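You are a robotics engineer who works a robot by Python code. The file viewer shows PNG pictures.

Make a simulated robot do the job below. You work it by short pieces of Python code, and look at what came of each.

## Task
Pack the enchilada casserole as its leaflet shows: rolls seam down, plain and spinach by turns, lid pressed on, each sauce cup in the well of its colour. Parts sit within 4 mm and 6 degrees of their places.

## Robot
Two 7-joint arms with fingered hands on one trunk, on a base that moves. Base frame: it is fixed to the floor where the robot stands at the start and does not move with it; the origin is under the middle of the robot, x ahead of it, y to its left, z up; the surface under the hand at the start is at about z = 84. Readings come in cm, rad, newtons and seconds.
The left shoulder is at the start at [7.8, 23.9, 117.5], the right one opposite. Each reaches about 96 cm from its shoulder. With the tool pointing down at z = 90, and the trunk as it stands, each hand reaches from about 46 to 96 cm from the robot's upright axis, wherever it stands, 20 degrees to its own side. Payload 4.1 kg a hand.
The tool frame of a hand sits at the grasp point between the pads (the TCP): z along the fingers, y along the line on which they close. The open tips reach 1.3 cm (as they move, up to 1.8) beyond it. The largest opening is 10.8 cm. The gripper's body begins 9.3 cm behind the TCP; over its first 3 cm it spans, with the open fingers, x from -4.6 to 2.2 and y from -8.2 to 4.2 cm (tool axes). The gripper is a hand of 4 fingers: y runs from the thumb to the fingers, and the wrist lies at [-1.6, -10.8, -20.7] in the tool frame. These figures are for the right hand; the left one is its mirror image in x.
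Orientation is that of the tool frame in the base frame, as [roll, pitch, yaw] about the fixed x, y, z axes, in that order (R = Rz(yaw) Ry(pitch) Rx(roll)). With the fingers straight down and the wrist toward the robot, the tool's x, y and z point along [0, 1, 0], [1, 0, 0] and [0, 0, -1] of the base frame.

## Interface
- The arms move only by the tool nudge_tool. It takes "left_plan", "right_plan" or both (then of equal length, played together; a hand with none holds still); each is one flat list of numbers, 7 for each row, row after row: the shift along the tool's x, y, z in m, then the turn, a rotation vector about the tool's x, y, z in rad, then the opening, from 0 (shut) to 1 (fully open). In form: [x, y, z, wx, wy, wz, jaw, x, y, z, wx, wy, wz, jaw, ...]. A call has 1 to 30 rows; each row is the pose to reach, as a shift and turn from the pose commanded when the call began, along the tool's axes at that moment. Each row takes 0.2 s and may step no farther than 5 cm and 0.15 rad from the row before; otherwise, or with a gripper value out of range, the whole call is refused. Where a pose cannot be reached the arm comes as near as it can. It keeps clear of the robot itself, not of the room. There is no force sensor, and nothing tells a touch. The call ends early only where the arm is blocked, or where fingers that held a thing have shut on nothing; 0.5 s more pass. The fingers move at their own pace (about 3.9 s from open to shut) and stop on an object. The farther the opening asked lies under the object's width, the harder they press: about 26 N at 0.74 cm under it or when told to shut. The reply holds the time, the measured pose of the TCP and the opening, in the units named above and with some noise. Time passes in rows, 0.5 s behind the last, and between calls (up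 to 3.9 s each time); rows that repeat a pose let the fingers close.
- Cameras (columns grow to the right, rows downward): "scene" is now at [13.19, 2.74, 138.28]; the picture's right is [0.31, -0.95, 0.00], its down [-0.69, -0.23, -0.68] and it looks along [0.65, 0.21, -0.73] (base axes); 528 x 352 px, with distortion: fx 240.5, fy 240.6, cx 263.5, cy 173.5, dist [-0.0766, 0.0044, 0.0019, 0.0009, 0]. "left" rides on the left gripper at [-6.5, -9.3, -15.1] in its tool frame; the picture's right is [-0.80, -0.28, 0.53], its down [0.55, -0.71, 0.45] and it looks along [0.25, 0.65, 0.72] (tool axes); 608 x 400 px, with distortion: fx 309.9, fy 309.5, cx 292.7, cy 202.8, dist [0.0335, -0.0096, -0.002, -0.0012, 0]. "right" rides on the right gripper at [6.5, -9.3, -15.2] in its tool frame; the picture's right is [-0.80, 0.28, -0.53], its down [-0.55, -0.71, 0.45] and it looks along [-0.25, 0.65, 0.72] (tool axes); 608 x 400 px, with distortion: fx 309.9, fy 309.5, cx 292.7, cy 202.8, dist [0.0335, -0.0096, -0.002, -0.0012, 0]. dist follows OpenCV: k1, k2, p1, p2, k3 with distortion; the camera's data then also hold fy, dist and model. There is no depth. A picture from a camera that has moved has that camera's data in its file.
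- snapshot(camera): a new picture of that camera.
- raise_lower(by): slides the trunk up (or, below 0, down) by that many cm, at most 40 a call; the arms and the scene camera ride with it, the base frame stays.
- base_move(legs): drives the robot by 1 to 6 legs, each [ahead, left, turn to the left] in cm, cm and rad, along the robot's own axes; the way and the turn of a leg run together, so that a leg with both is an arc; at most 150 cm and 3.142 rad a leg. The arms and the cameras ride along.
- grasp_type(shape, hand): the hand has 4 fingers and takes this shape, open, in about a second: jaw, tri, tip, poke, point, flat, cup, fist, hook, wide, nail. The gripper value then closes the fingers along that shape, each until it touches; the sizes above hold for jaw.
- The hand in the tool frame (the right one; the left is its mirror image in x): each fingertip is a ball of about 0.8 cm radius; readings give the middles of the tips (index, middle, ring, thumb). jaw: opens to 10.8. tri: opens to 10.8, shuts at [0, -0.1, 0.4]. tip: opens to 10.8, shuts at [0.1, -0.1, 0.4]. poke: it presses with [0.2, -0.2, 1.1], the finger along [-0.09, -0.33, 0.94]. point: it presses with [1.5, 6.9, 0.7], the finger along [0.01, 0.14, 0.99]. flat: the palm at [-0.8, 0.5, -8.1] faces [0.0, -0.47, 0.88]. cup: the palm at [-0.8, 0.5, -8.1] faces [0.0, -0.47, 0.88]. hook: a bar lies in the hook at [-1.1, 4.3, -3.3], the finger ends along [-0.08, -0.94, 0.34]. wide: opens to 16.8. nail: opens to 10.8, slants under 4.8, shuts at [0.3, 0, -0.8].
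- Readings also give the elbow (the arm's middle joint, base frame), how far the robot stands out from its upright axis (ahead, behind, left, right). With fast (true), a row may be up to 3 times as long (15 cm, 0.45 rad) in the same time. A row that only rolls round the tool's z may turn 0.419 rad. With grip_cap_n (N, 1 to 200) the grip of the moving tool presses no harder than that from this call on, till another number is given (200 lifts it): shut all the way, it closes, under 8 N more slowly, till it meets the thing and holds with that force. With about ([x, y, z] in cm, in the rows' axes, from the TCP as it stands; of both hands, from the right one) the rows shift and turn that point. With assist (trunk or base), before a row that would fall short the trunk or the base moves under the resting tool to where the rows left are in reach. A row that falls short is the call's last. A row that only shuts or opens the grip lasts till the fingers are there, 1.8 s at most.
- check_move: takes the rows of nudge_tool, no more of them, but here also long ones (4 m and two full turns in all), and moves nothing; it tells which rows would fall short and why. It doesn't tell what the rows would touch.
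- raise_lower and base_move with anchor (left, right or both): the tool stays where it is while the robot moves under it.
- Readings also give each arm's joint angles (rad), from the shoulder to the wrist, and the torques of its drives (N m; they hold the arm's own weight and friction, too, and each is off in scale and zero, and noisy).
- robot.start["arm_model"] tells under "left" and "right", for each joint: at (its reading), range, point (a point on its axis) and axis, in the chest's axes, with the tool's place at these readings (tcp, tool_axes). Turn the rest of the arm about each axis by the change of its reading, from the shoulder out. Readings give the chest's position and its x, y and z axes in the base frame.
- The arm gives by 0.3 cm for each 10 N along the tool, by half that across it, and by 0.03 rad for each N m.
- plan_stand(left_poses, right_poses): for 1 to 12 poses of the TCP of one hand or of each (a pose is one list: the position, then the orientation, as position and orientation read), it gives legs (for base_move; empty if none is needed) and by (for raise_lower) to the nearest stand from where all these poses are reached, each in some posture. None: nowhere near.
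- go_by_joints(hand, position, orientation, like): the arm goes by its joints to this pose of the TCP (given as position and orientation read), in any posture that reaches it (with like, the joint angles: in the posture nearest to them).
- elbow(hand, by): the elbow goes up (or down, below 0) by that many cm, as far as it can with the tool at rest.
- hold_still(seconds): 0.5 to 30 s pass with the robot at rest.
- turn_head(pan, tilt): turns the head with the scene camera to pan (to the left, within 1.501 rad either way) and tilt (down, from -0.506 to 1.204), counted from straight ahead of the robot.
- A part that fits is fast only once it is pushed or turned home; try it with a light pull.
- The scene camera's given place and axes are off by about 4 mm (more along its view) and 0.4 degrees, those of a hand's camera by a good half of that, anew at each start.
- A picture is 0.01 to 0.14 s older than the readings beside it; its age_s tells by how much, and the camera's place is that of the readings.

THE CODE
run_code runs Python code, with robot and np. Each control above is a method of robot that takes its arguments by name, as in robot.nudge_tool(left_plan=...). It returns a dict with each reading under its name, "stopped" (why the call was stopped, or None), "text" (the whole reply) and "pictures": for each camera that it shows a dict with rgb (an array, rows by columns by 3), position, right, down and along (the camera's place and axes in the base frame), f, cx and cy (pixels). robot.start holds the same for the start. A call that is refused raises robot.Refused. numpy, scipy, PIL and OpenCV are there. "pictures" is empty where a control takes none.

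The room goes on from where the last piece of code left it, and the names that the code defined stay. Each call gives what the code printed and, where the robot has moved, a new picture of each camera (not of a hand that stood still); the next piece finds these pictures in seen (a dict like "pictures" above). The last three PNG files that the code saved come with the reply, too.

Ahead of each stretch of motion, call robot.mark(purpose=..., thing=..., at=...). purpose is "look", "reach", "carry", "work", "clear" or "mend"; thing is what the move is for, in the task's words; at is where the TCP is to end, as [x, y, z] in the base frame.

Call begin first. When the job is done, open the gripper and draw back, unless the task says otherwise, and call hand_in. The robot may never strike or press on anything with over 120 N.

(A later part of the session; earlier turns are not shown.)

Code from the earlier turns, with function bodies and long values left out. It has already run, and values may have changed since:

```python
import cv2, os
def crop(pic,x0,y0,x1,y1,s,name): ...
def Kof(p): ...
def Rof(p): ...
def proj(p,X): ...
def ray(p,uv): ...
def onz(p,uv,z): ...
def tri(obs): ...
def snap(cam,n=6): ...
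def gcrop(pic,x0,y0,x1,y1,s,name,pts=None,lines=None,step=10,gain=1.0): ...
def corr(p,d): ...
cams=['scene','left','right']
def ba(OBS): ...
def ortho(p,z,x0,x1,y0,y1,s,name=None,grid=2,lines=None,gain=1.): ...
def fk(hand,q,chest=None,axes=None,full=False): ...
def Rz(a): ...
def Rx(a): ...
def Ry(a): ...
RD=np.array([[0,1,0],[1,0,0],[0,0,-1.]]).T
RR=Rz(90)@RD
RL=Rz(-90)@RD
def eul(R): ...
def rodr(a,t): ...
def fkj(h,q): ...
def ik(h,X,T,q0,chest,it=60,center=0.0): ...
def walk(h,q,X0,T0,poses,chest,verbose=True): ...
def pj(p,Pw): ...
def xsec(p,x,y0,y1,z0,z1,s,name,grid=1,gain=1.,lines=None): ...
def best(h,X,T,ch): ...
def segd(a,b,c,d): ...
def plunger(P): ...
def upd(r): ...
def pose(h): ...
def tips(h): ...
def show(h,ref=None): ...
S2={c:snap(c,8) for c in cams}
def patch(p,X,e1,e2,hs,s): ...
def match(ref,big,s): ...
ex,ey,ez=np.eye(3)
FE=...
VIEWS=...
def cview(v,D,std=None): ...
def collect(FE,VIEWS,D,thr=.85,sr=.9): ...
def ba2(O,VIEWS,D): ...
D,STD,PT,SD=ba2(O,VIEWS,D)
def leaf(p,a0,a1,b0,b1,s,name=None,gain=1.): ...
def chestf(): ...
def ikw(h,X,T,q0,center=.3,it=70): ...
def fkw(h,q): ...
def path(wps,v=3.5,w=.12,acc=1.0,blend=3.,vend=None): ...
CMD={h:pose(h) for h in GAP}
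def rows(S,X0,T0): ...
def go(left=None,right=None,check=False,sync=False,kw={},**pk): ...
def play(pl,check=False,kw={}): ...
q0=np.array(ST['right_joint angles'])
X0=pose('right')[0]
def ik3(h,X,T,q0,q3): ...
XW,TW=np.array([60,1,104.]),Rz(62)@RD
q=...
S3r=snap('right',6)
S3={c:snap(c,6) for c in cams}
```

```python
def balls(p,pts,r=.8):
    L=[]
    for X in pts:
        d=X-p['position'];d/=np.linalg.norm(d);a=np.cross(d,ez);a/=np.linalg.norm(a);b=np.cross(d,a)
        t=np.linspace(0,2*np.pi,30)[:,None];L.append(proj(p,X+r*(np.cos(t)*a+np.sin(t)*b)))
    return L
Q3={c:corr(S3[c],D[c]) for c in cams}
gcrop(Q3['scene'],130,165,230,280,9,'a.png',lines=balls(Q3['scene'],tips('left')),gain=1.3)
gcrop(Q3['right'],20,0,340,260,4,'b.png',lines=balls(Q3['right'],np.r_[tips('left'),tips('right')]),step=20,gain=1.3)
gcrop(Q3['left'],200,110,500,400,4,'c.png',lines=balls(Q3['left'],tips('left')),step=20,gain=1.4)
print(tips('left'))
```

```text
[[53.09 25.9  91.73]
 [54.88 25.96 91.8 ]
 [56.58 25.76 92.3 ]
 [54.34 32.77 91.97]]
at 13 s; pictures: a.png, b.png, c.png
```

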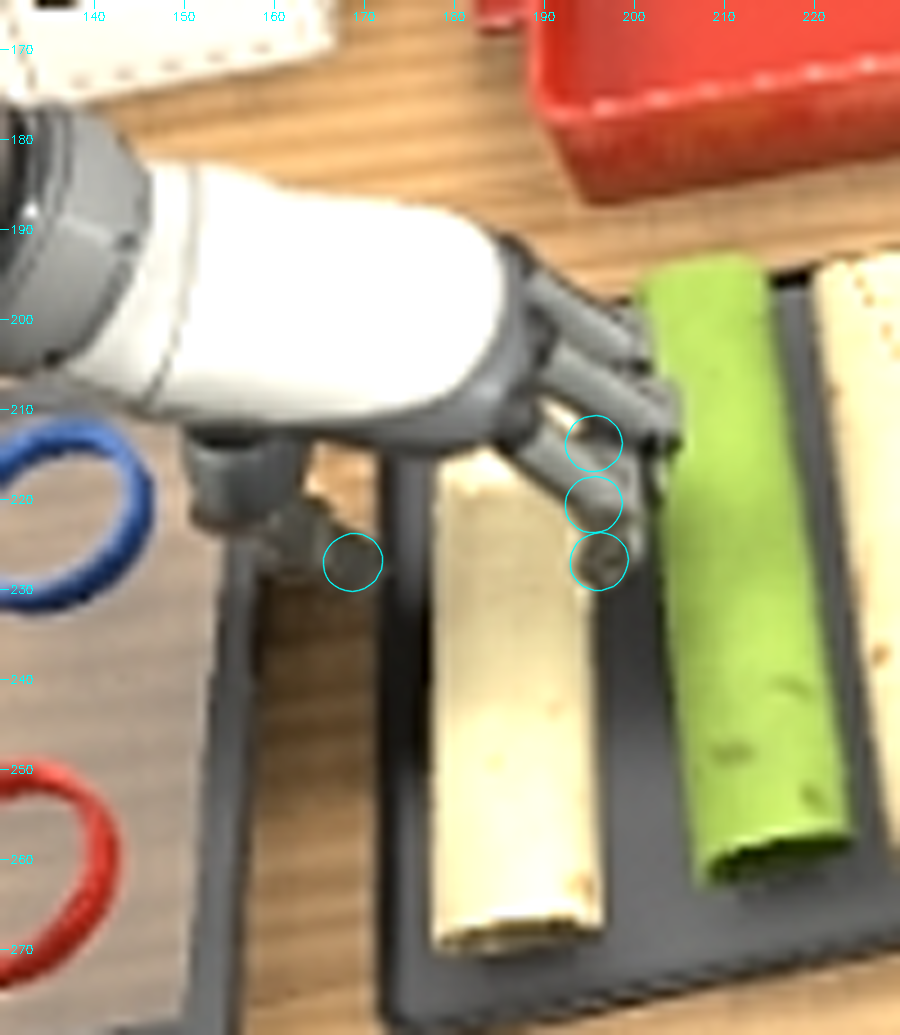

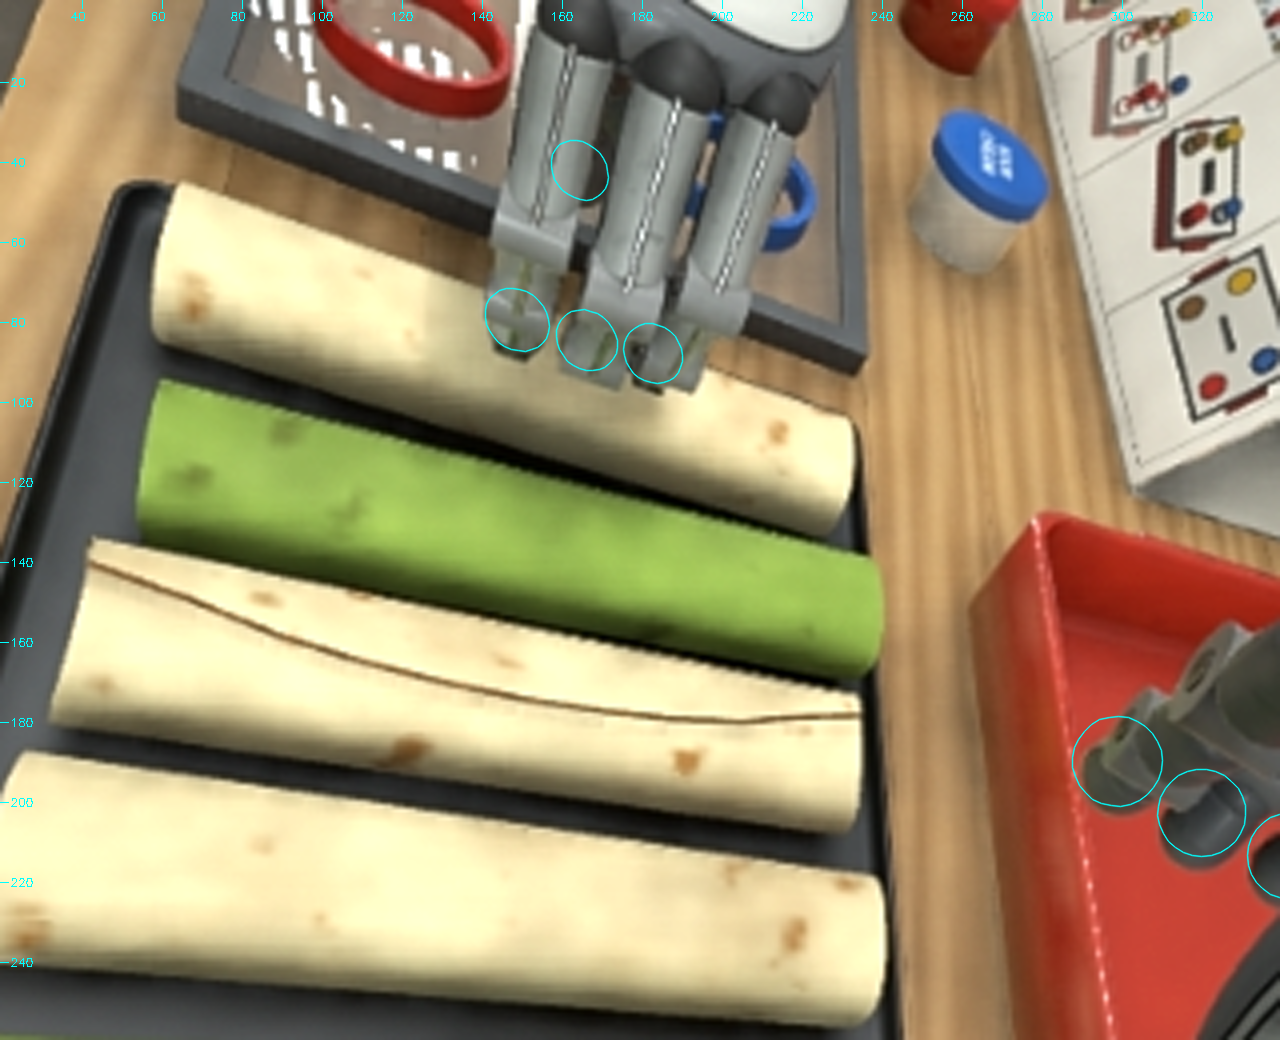

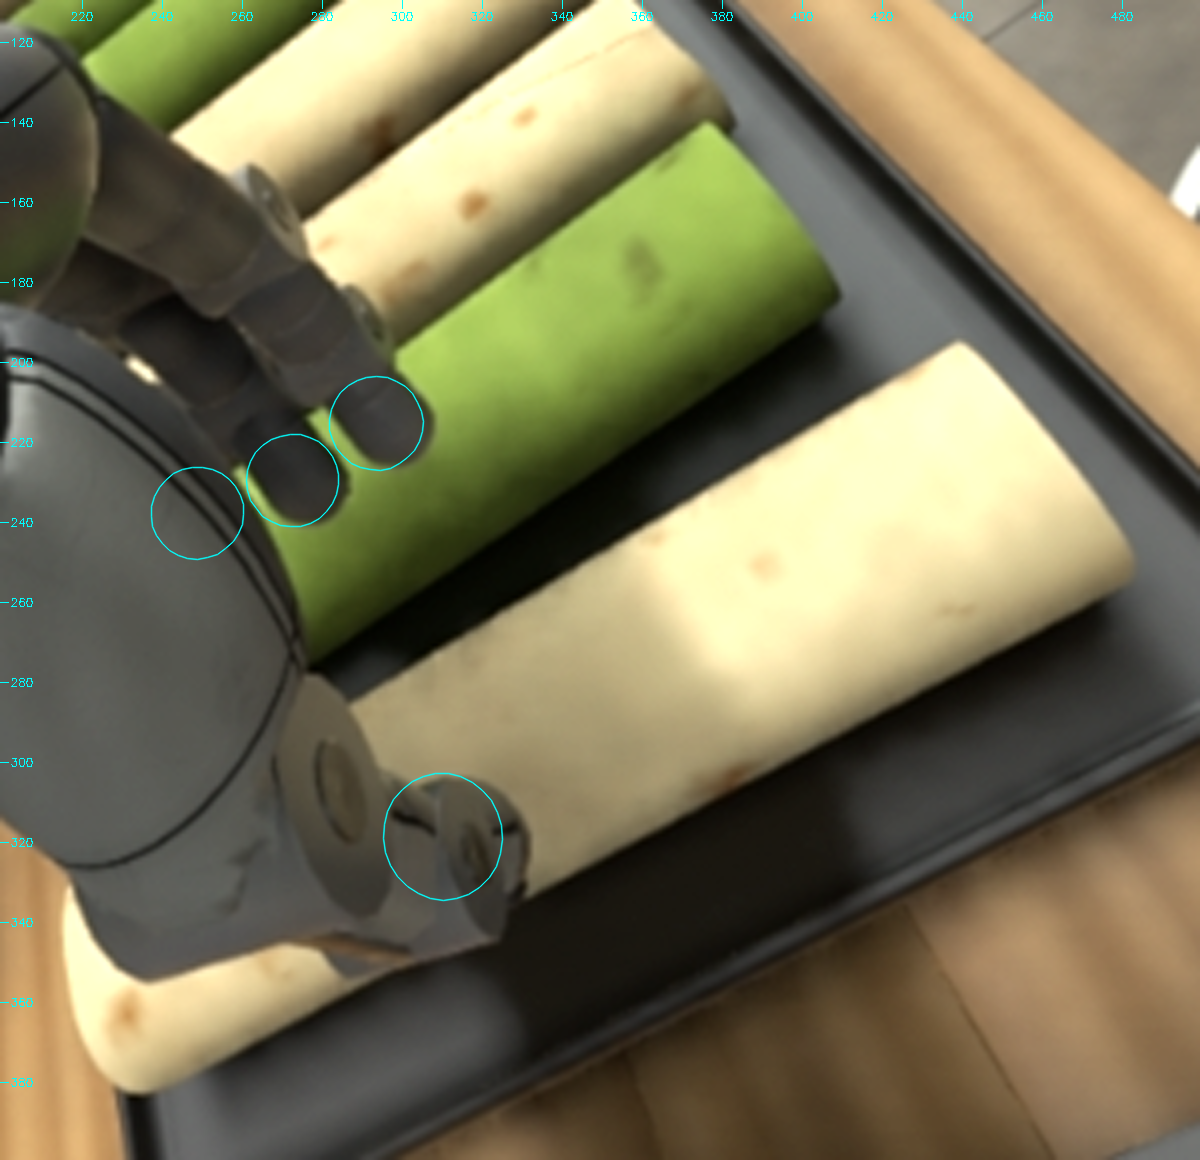

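```python
def circ(y,z,r): t=np.linspace(0,2*np.pi,40);return np.c_[y+r*np.cos(t),z+r*np.sin(t)]
tp=tips('left')
xsec(Q3['scene'],54.5,20,42,86,106,40,'a.png',gain=1.3,lines=[circ(t[1],t[2],.8) for t in tp])
VIEWS+=[('right',S3r,1),('left',S3['left'],1),('right',S3['right'],1),('scene',S3['scene'],1)]
# spots on the rolls
print('s1',tri([(Q3['left'],(231.1,363.1)),(Q3['right'],(214.4,107.6)),(cview(VIEWS[1],D),(436.1,196.1))]))
print('s1c',tri([(Q3['left'],(390.9,251.1)),(Q3['right'],(110.6,67.6)),(cview(VIEWS[1],D),(500.6,286.1))]))
print('s1e',tri([(Q3['left'],(363,243.9)),(Q3['right'],(122.1,84.1)),(cview(VIEWS[1],D),(506,268.1))]))
print('s2',tri([(Q3['left'],(360,175.9)),(Q3['right'],(90.9,107.4)),(cview(VIEWS[1],D),(577.6,263.1))]))
print('s3a',tri([(Q3['left'],(330.9,138.6)),(Q3['right'],(86.1,149.1))]))
print('s3',tri([(Q3['right'],(191.4,190.1)),(cview(VIEWS[0],D),(63.1,291.4)),(cview(VIEWS[1],D),(563.9,148.1))]))
print('s3m',tri([(Q3['right'],(146.4,164.6)),(cview(VIEWS[1],D),(589.4,183.9))]))
print('seam3 end',tri([(Q3['right'],(234.6,178.4)),(cview(VIEWS[0],D),(77.4,240.1)),(cview(VIEWS[1],D),(506.6,132.9))]))
print('s4',tri([(Q3['right'],(218.4,233.1)),(cview(VIEWS[0],D),(129.1,289.9)),(cview(VIEWS[1],D),(593.6,100.4))]))
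def onx(p,uv,x):
    d=ray(p,uv); t=(x-p['position'][0])/d[:,0]; return p['position']+d*t[:,None]
print('index PIP,DIP',onx(Q3['left'],[(268.5,161),(291.5,188.5)],52.4))
print('thumb MCP,IP',onx(Q3['left'],[(284,306.5),(318.3,324)],53.45))
ortho(Q3['left'],86.6,42,68,10,38,40,'b.png',grid=1,gain=1.2)
ortho(corr(S3r,D['right']),86.6,42,68,-6,36,30,'c.png',grid=2)
```

```text
s1 (array([62.67, 29.73, 87.35]), [array([  8.4, -20.8]), array([3.6, 0.3]), array([-10.3,   2.5])])
s1c (array([49.26, 29.74, 87.98]), [array([-3.5, -1.4]), array([-1.2,  0.3]), array([-1.9,  1.4])])
s1e (array([50.65, 28.1 , 87.62]), [array([-2.5, -0.7]), array([-1.1,  0.3]), array([-1.4,  1. ])])
s2 (array([48.2 , 23.07, 87.91]), [array([-2.1, -0.2]), array([-1.3,  0.1]), array([-1.2,  0.9])])
s3a (array([48.5 , 17.68, 87.88]), [array([-1.2,  0.9]), array([-1.6, -0.3])])
s3 (array([59.  , 15.33, 87.63]), [array([-0.5, -1.3]), array([2.6, 0.2]), array([-0.7,  0.7])])
s3m (array([54.05, 16.96, 88.33]), [array([-0.3,  0. ]), array([-0.3, -0.2])])
seam3 end (array([64.22, 17.8 , 88.11]), [array([-0.5, -0.9]), array([ 2. , -0.2]), array([-0.2,  0.6])])
s4 (array([61.84,  9.94, 88.29]), [array([-0.7, -1.1]), array([1.9, 0.3]), array([-1. ,  0.5])])
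index PIP,DIP [[52.4  22.77 94.27]
 [52.4  23.91 91.94]]
thumb MCP,IP [[53.45 33.48 96.15]
 [53.45 33.75 93.29]]
at 13 s; pictures: a.png, b.png, c.png
```

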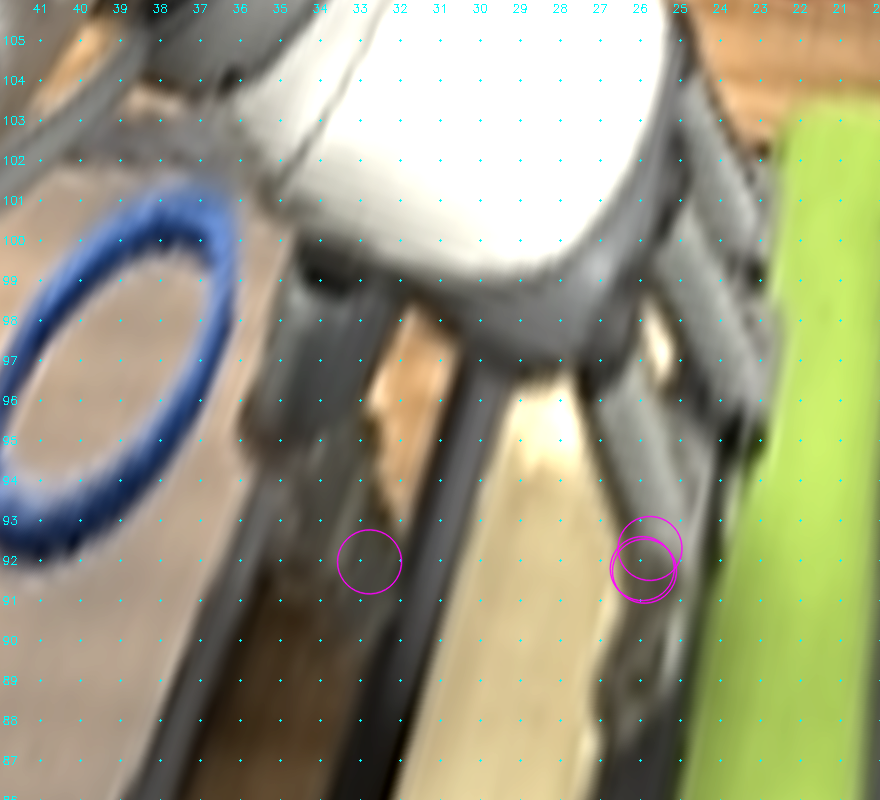

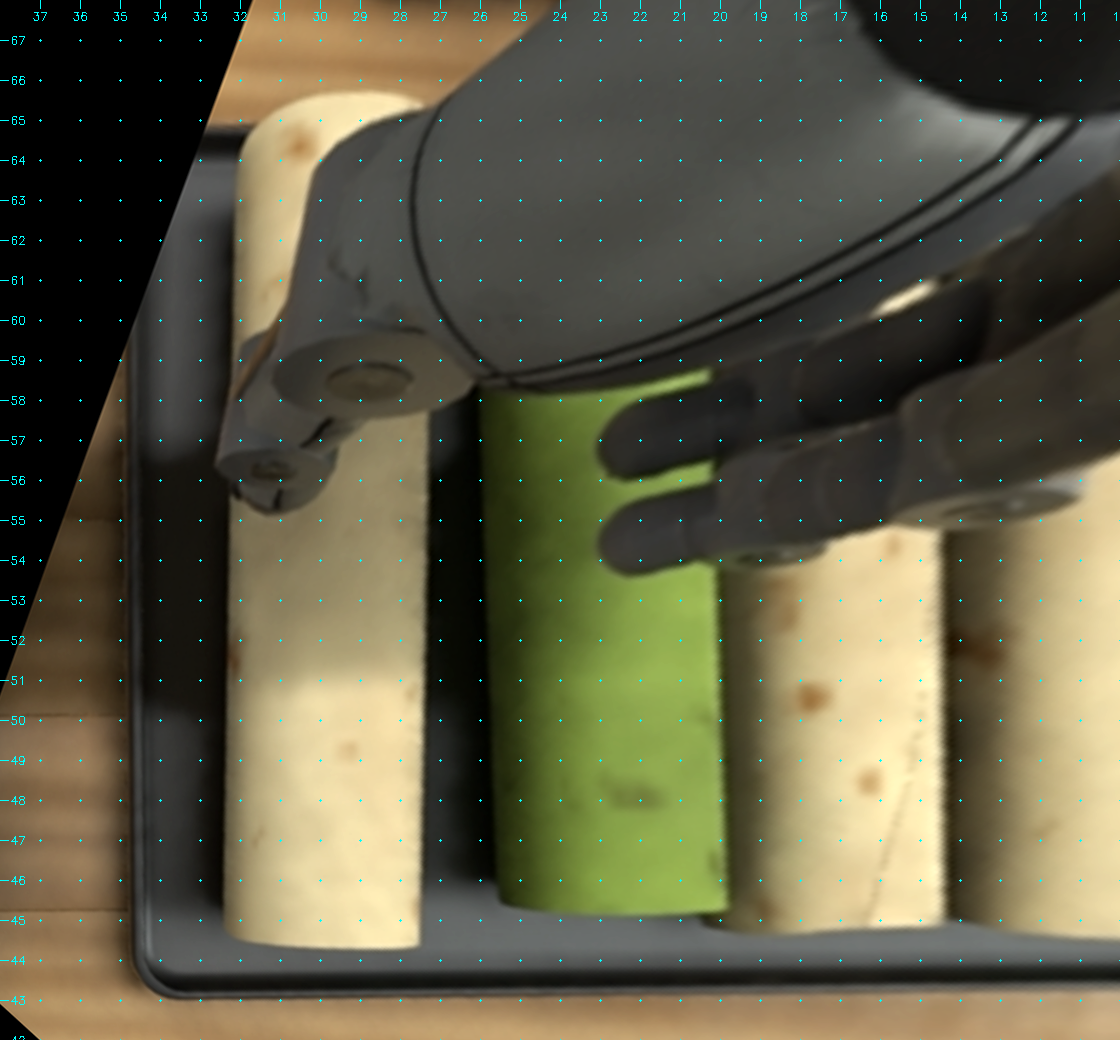

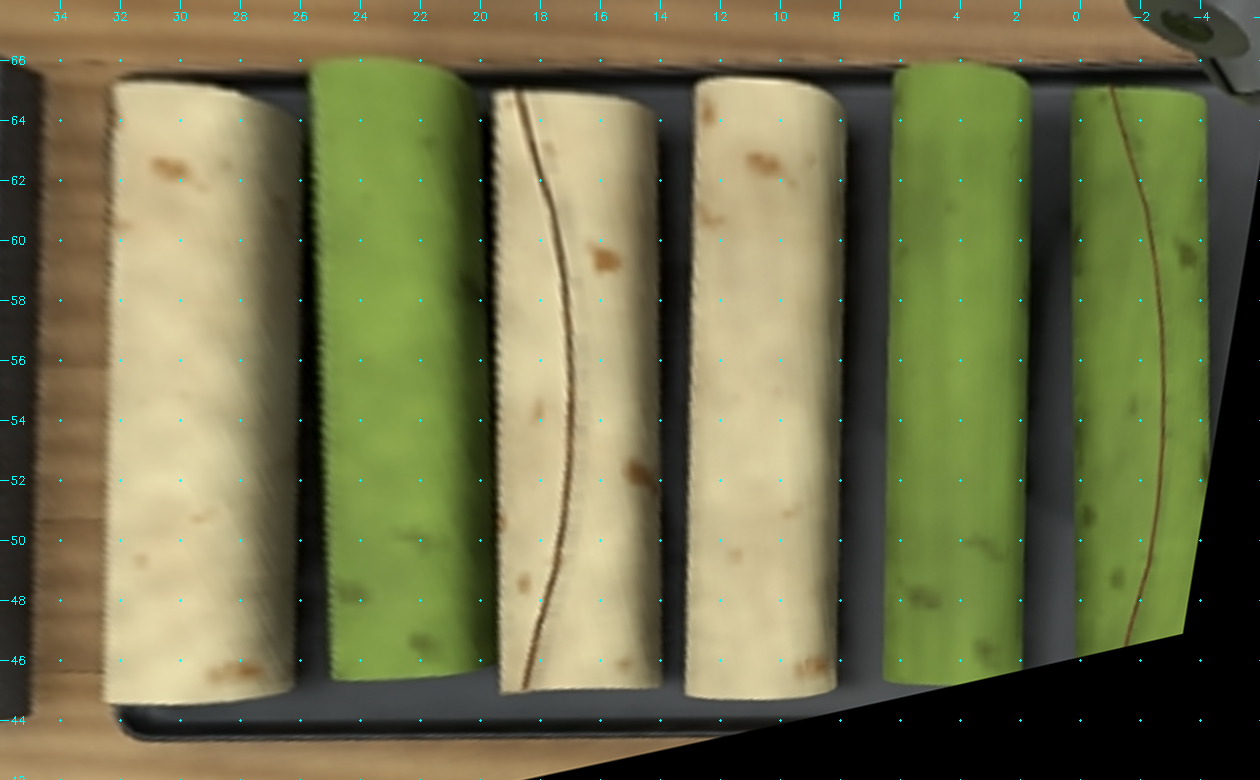

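```python
def sp(X,ang,hs=.7): 
    a=np.radians(ang);return (X,ex,np.array([0,np.cos(a),-np.sin(a)]),hs)   # ang>0: faces left
for n in PT:
    FE[n]=(PT[n],)+FE[n][1:]
for n in('lidFR','lidNR','dFL','dFR','leafBR','hLn','hLf','hRn','hRf','leafTR'): FE.pop(n,None)
FE.update({'s1':sp((61.5,28.75,88.2),-15,.8),'s4':sp((61.7,10.0,88.25),-15,.8),'s3':sp((58.95,15.35,87.65),-40,.6),'s1b':sp((63.1,30.9,87.8),35,.55),'s4b':sp((63.4,12.0,87.9),35,.55),
's1c':sp((49.26,29.8,88.2),5,.6),'s1e':sp((50.65,28.1,87.8),-35,.5),'s2':sp((48.2,23.07,88.1),15,.9),'s3a':sp((48.5,17.68,88.1),15,.5),'s3m':sp((54.05,16.96,88.3),0,.6),'s3l':sp((50.4,18.7,87.4),55,.55),
's5':sp((48.2,4.9,88.2),15,.9),'s6':sp((58.9,-3.3,87.7),-40,.6),'s4c':sp((49.4,10.9,88.3),5,.6),'s3r':sp((52.0,14.8,86.9),-65,.55)})
O=collect(FE,VIEWS,D,thr=.88,sr=.6)
man={'mhLn':[(0,(59.1,114.9)),(1,(372.9,135.4)),(4,(244.6,127.4))],'mleaf':[(0,(30.2,91.4)),(1,(341.9,157.6)),(4,(231.4,126.8)),(9,(303.2,123.6))]}
O.update({k:[(j,np.array(uv)) for j,uv in v] for k,v in man.items()})
D,STD,PT,SD=ba2(O,VIEWS,D)
print({c:(D[c][:3],np.degrees(D[c][3:])) for c in D},STD[:3],np.degrees(STD[3:]))
for n in PT:
    if n[0]!='L': print(n,PT[n],SD[n],[j for j,_ in O[n]])
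```

```text
{0: (8, 0.17), 1: (17, 0.08), 2: (12, 0.08), 3: (2, 0.47), 4: (35, 0.09), 5: (34, 0.09), 6: (34, 0.08), 7: (20, 0.05), 8: (7, 0.08), 9: (20, 0.06), 10: (28, 0.08)}
{'scene': (array([0.25, 0.26, 0.31]), array([-0.18, -0.23, -0.13])), 'left': (array([-0.24,  0.19, -0.12]), array([0.01, 0.07, 0.05])), 'right': (array([ 0.06, -0.18,  0.43]), array([-0.1 , -0.01, -0.21]))} [-0.    0.01 -0.01] [ 0.01 -0.01 -0.  ]
yel [100.57  20.86  88.55] [0.12 0.07 0.18] [0, 1, 2, 3, 5, 6, 10]
brn [97.7  11.82 88.57] [0.12 0.07 0.18] [0, 2, 3, 4, 5, 6, 10]
blue [72.18 50.45 88.62] [0.06 0.06 0.16] [1, 2, 4, 5, 6, 7, 9]
red [73.05 66.04 88.5 ] [0.36 0.38 0.38] [4, 5, 6]
s3 [59.   15.64 87.53] [0.04 0.04 0.14] [0, 1, 4, 5, 6, 7, 9, 10]
s4 [61.87 10.04 88.01] [0.05 0.05 0.15] [0, 4, 5, 6, 7, 9, 10]
s1 [61.61 29.03 88.1 ] [0.05 0.05 0.14] [1, 4, 5, 6, 7, 9]
s1b [63.22 31.18 87.65] [0.05 0.04 0.15] [1, 2, 6, 8]
s4b [63.57 11.94 87.86] [0.04 0.04 0.14] [0, 1, 4, 5, 6, 7, 9, 10]
s1c [49.32 29.82 88.14] [0.05 0.05 0.14] [4, 5, 6, 8]
s1e [50.71 27.97 87.59] [0.04 0.05 0.13] [4, 5, 6, 7, 8]
s2 [48.46 22.94 88.1 ] [0.04 0.05 0.13] [4, 5, 6, 7, 8, 9, 10]
s3a [48.59 17.73 88.04] [0.04 0.05 0.13] [4, 5, 6, 7, 8, 9, 10]
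s3m [54.11 17.28 88.15] [0.04 0.06 0.15] [4, 5, 6, 7, 9, 10]
s3l [50.23 18.71 87.49] [0.15 0.07 0.28] [4, 5, 6, 10]
s5 [48.34  4.97 88.01] [0.04 0.04 0.14] [4, 5, 6, 7, 8, 9, 10]
s6 [58.89 -3.09 87.69] [0.05 0.04 0.17] [0, 4, 5, 6, 7, 9, 10]
s4c [49.5  10.87 88.08] [0.05 0.06 0.14] [4, 5, 6, 8, 10]
s3r [52.13 14.89 87.15] [0.04 0.06 0.16] [4, 5, 6, 7, 9, 10]
mhLn [77.69 30.29 87.46] [0.09 0.06 0.17] [0, 1, 4]
mleaf [80.6  36.53 84.27] [0.11 0.08 0.18] [0, 1, 4, 9]
at 13 s; pictures: none, as the robot has not moved
```

```python
def samp(p,Pw):
    u,v=pj(p,Pw.reshape(-1,3));sh=Pw.shape[:-1]
    H,W=p['rgb'].shape[:2];ok=((u>0)&(v>0)&(u<W-1)&(v<H-1)).reshape(sh)
    return cv2.remap(p['rgb'].astype(np.float32),u.reshape(sh).astype(np.float32),v.reshape(sh).astype(np.float32),cv2.INTER_LINEAR),ok
SH=[2.25,1.88,2.4]
def section(sh=None,n=72):
    a,b,e=SH if sh is None else sh;t=np.linspace(0,2*np.pi,n+1)
    return np.c_[a*np.sign(np.cos(t))*np.abs(np.cos(t))**(2/e),b*np.sign(np.sin(t))*np.abs(np.sin(t))**(2/e)]
def sil(p,C,R,sh=None):
    s=section(sh,360);c=R.T@(p['position']-C);d=-c[1:]/np.linalg.norm(c[1:]);n=np.array([-d[1],d[0]])
    w=s-c[1:];ang=(w@n)/(w@d);return s[ang.argmax()],s[ang.argmin()],n
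def outline(p,C,R,L=19.6):
    C=np.array(C,float);a,b,n=sil(p,C,R);xs=np.linspace(-L/2,L/2,12);s=section()
    Ls=[np.c_[xs,np.tile(k,(12,1))] for k in(a,b)]+[np.c_[np.full(len(s),x),s] for x in(-L/2,L/2)]
    return [proj(p,l@R.T+C) for l in Ls]
ROLL={1:[54.5,29.5,-.9],2:[55.2,22.8,1.6],3:[54.6,17.0,0.1],4:[54.7,10.7,-.9],5:[55.1,4.3,-.7],6:[54.7,-1.7,0.],7:[55.1,-9.4,1.7]}
def tray_lines(p): return sum([outline(p,(v[0],v[1],86.3),Rz(v[2])) for v in ROLL.values()],[])
Q3={c:corr(S3[c],D[c]) for c in cams}
q=corr(S3r,D['right']);gcrop(q,0,30,270,400,3,'a.png',lines=tray_lines(q),step=20,gain=1.2)
q=Q3['left'];gcrop(q,170,0,500,400,3,'b.png',lines=tray_lines(q),step=20,gain=1.2)
q=cview(VIEWS[1],D);gcrop(q,380,60,608,380,3,'c.png',lines=tray_lines(q),step=20,gain=1.2)
```

```text
at 13 s; pictures: a.png, b.png, c.png
```

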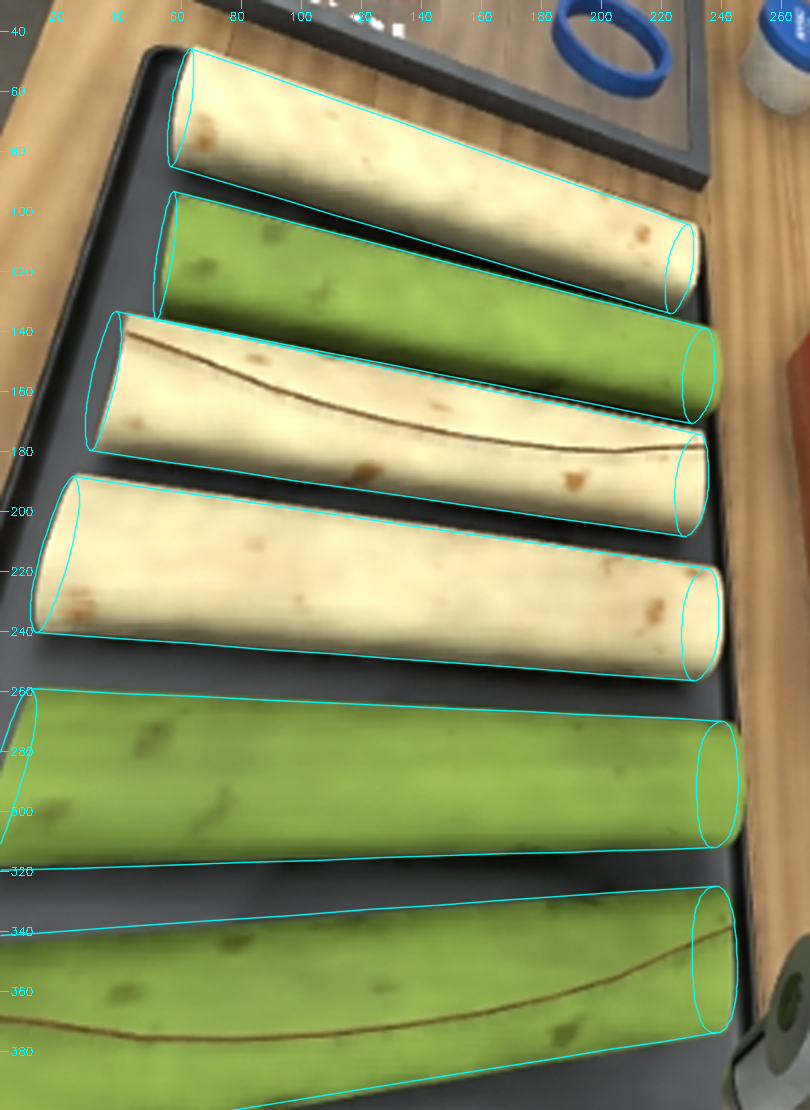

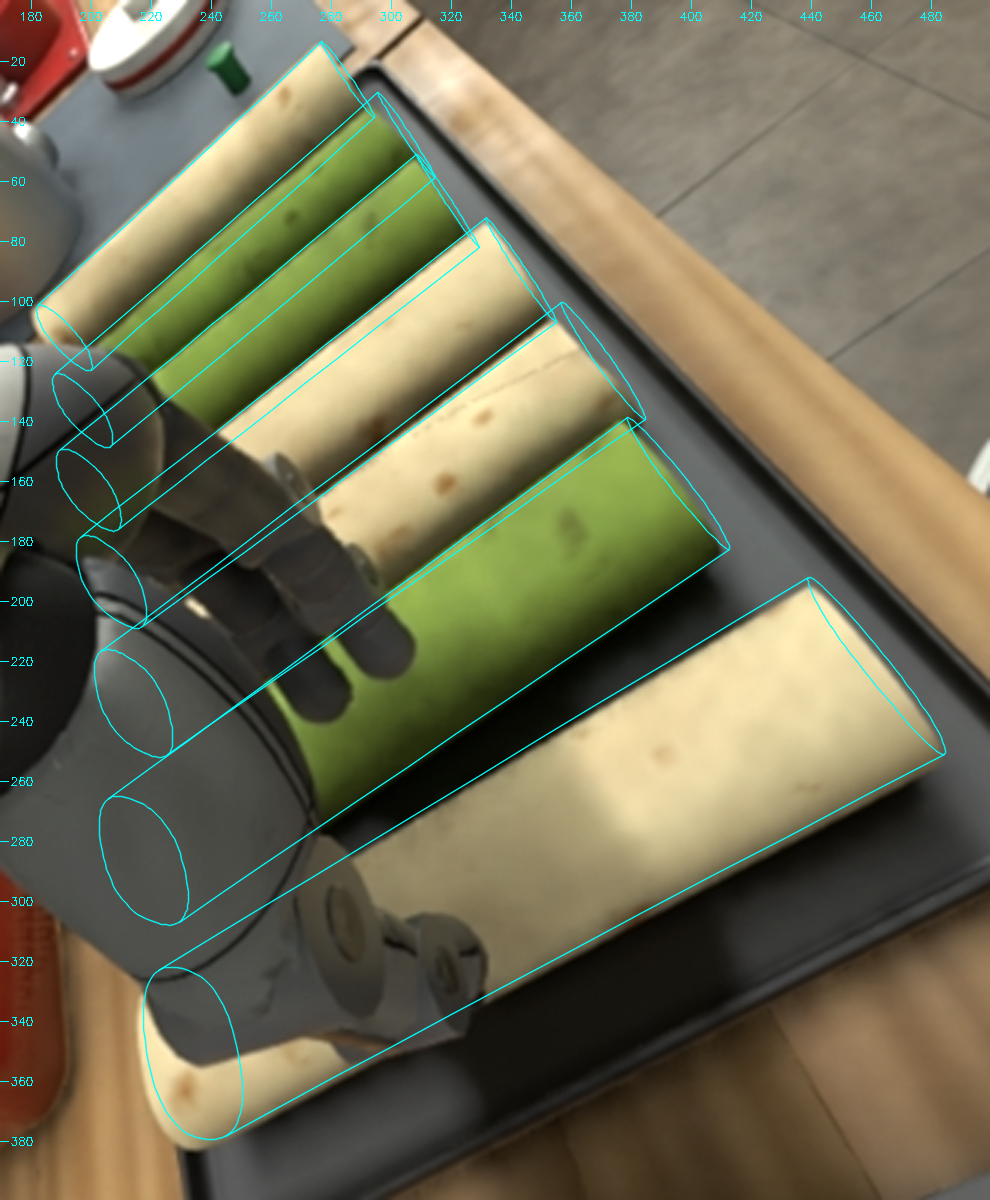

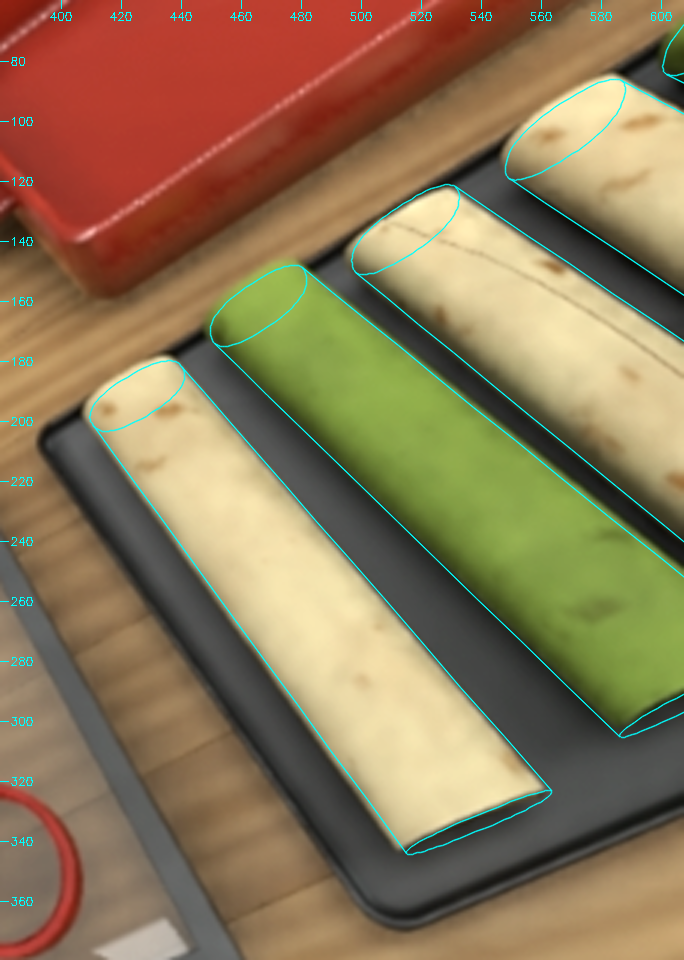

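```python
T1=Rz(-.9)@Rx(-8)@RL
r=go(left=[((54.15,29.9,89.6),T1,5.3,1.5,1.5),((54.15,29.9,86.8),T1,5.3,1,1.0)],sync=True)
show('left');print(tips('left'))
q=corr(snap('right',3),D['right']);gcrop(q,20,20,280,220,4,'a.png',lines=tray_lines(q)+balls(q,tips('left')),step=20,gain=1.2)
q=corr(snap('left',3),D['left']);gcrop(q,170,0,520,400,3,'b.png',lines=tray_lines(q)+balls(q,tips('left')),step=20,gain=1.3)
```

```text
rows 7
["left joints allow a turn about the tool's z of: [3.84, -2.443]"]
left t 15.1 X [54.07 29.84 86.74] rot [-7.88  0.46 -0.83] gap 5.36 
  q [0.054, 1.005, -0.485, 2.342, 1.283, -1.007, -0.569] elbow [33.39, 69.7, 106.24] 
  tau [7.16, 12.25, 7.8, 4.98, -0.33, 0.72, 0.16] chest [10.93, 17.92, 127.87] 
  tips [[-0.82, 3.41, 0.58], [1.0, 3.35, 0.43], [2.7, 3.52, -0.07], [0.36, -3.46, 0.25]]
[[53.2  26.4  86.64]
 [55.02 26.45 86.77]
 [56.72 26.32 87.27]
 [54.48 33.23 86.02]]
at 15 s; pictures: scene, left, a.png, b.png
```

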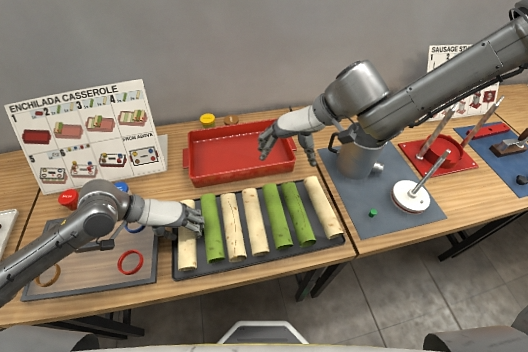

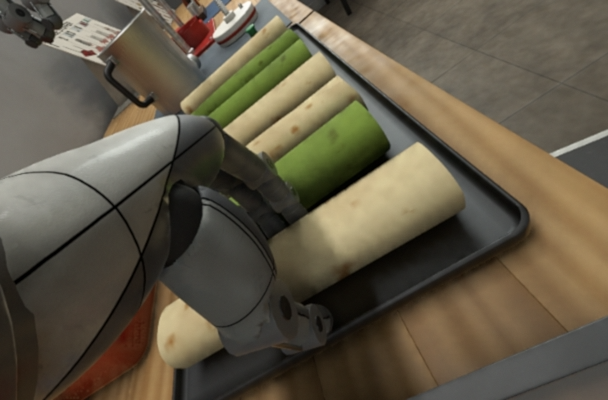

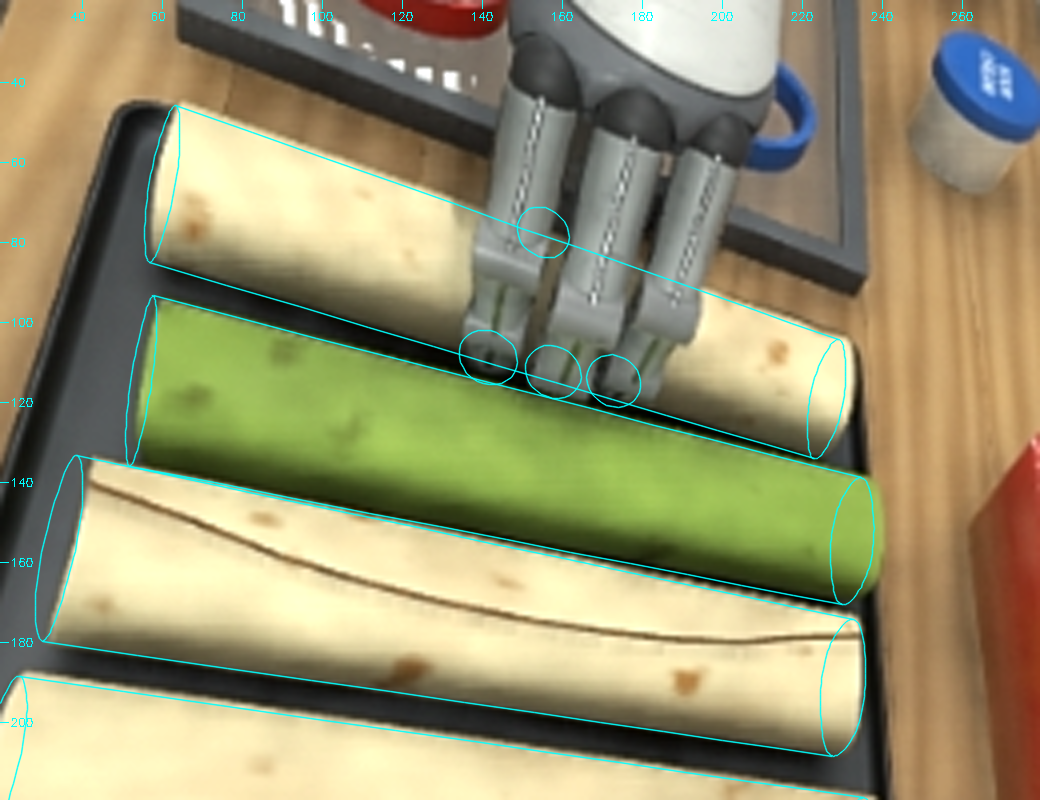

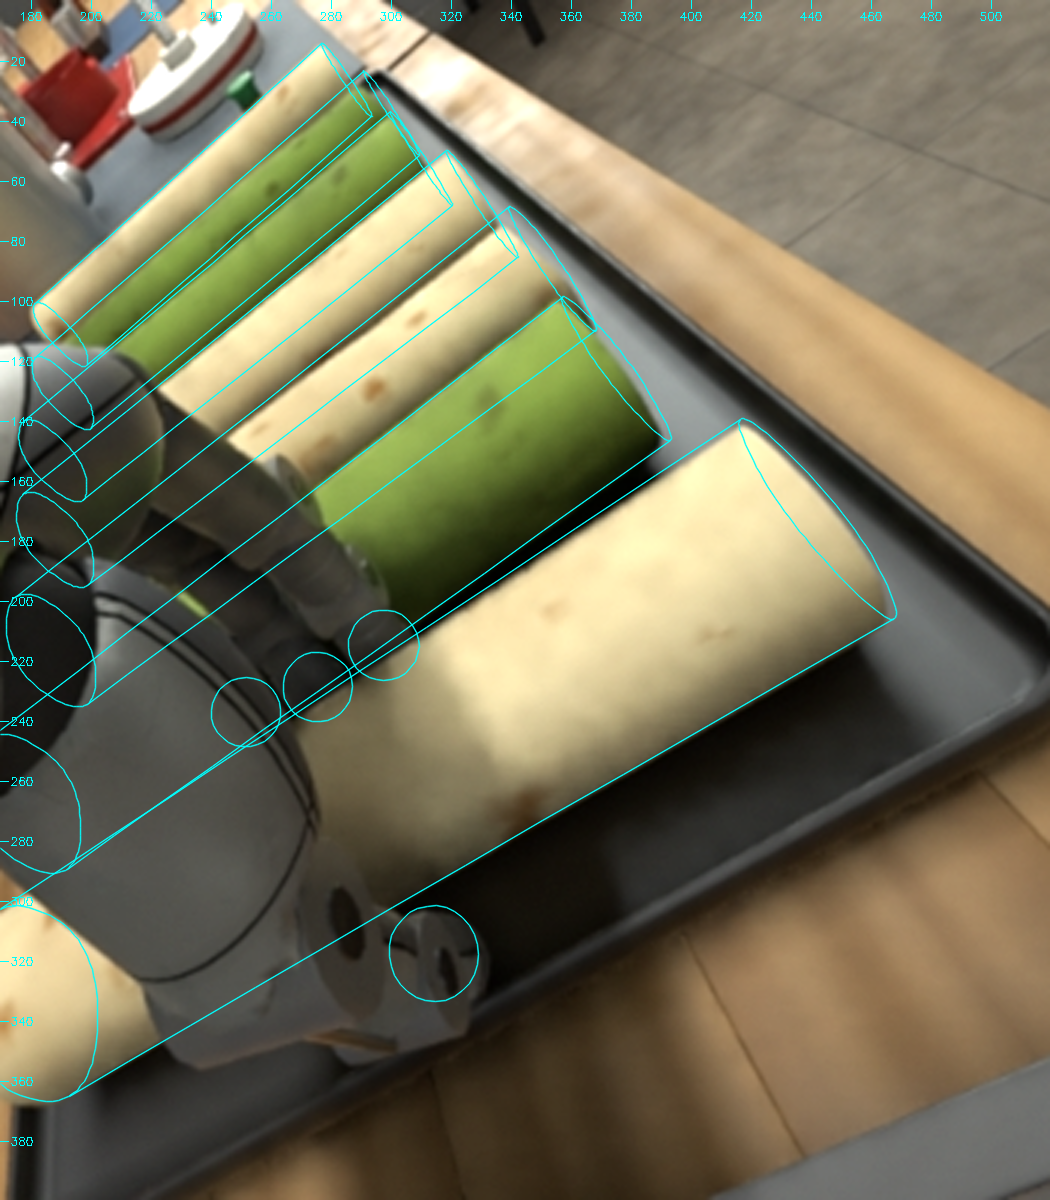

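```python
def grip(h,gap,cap=None,shift=(0,0,0),n=1):
    X,T=CMD[h];S=[(X+np.array(shift,float),T,gap)]*n
    return play({h:S},kw={} if cap is None else dict(grip_cap_n=cap))
r=grip('left',0,12,shift=(0,-.2,0),n=3)
show('left');print(tips('left'))
q=corr(snap('right',3),D['right']);gcrop(q,20,20,280,220,4,'a.png',lines=tray_lines(q)+balls(q,tips('left')),step=20,gain=1.2)
q=corr(snap('left',3),D['left']);gcrop(q,130,80,520,400,3,'b.png',lines=tray_lines(q)+balls(q,tips('left')),step=20,gain=1.3)
Q2={c:corr(S2[c],D[c]) for c in cams}
ortho(Q2['right'],89.4,66,104,-12,34,25,'c.png')
```

```text
rows 3
["left joints allow a turn about the tool's z of: [4.014, -2.443]"]
left t 16.1 X [54.03 29.79 86.67] rot [-7.88  0.35 -0.84] gap 4.23 
  q [0.058, 1.0, -0.49, 2.344, 1.274, -1.011, -0.56] elbow [33.24, 69.28, 106.17] 
  tau [7.09, 11.81, 7.51, 5.43, -0.23, 0.87, 0.14] chest [10.94, 17.91, 127.87] 
  tips [[-0.95, 2.68, 0.46], [0.93, 2.78, 0.43], [2.7, 2.79, 0.11], [0.27, -2.98, 0.31]]
[[53.04 27.09 86.59]
 [54.92 26.96 86.62]
 [56.69 26.97 86.93]
 [54.34 32.69 85.95]]
at 16 s; pictures: scene, left, a.png, b.png, c.png
```

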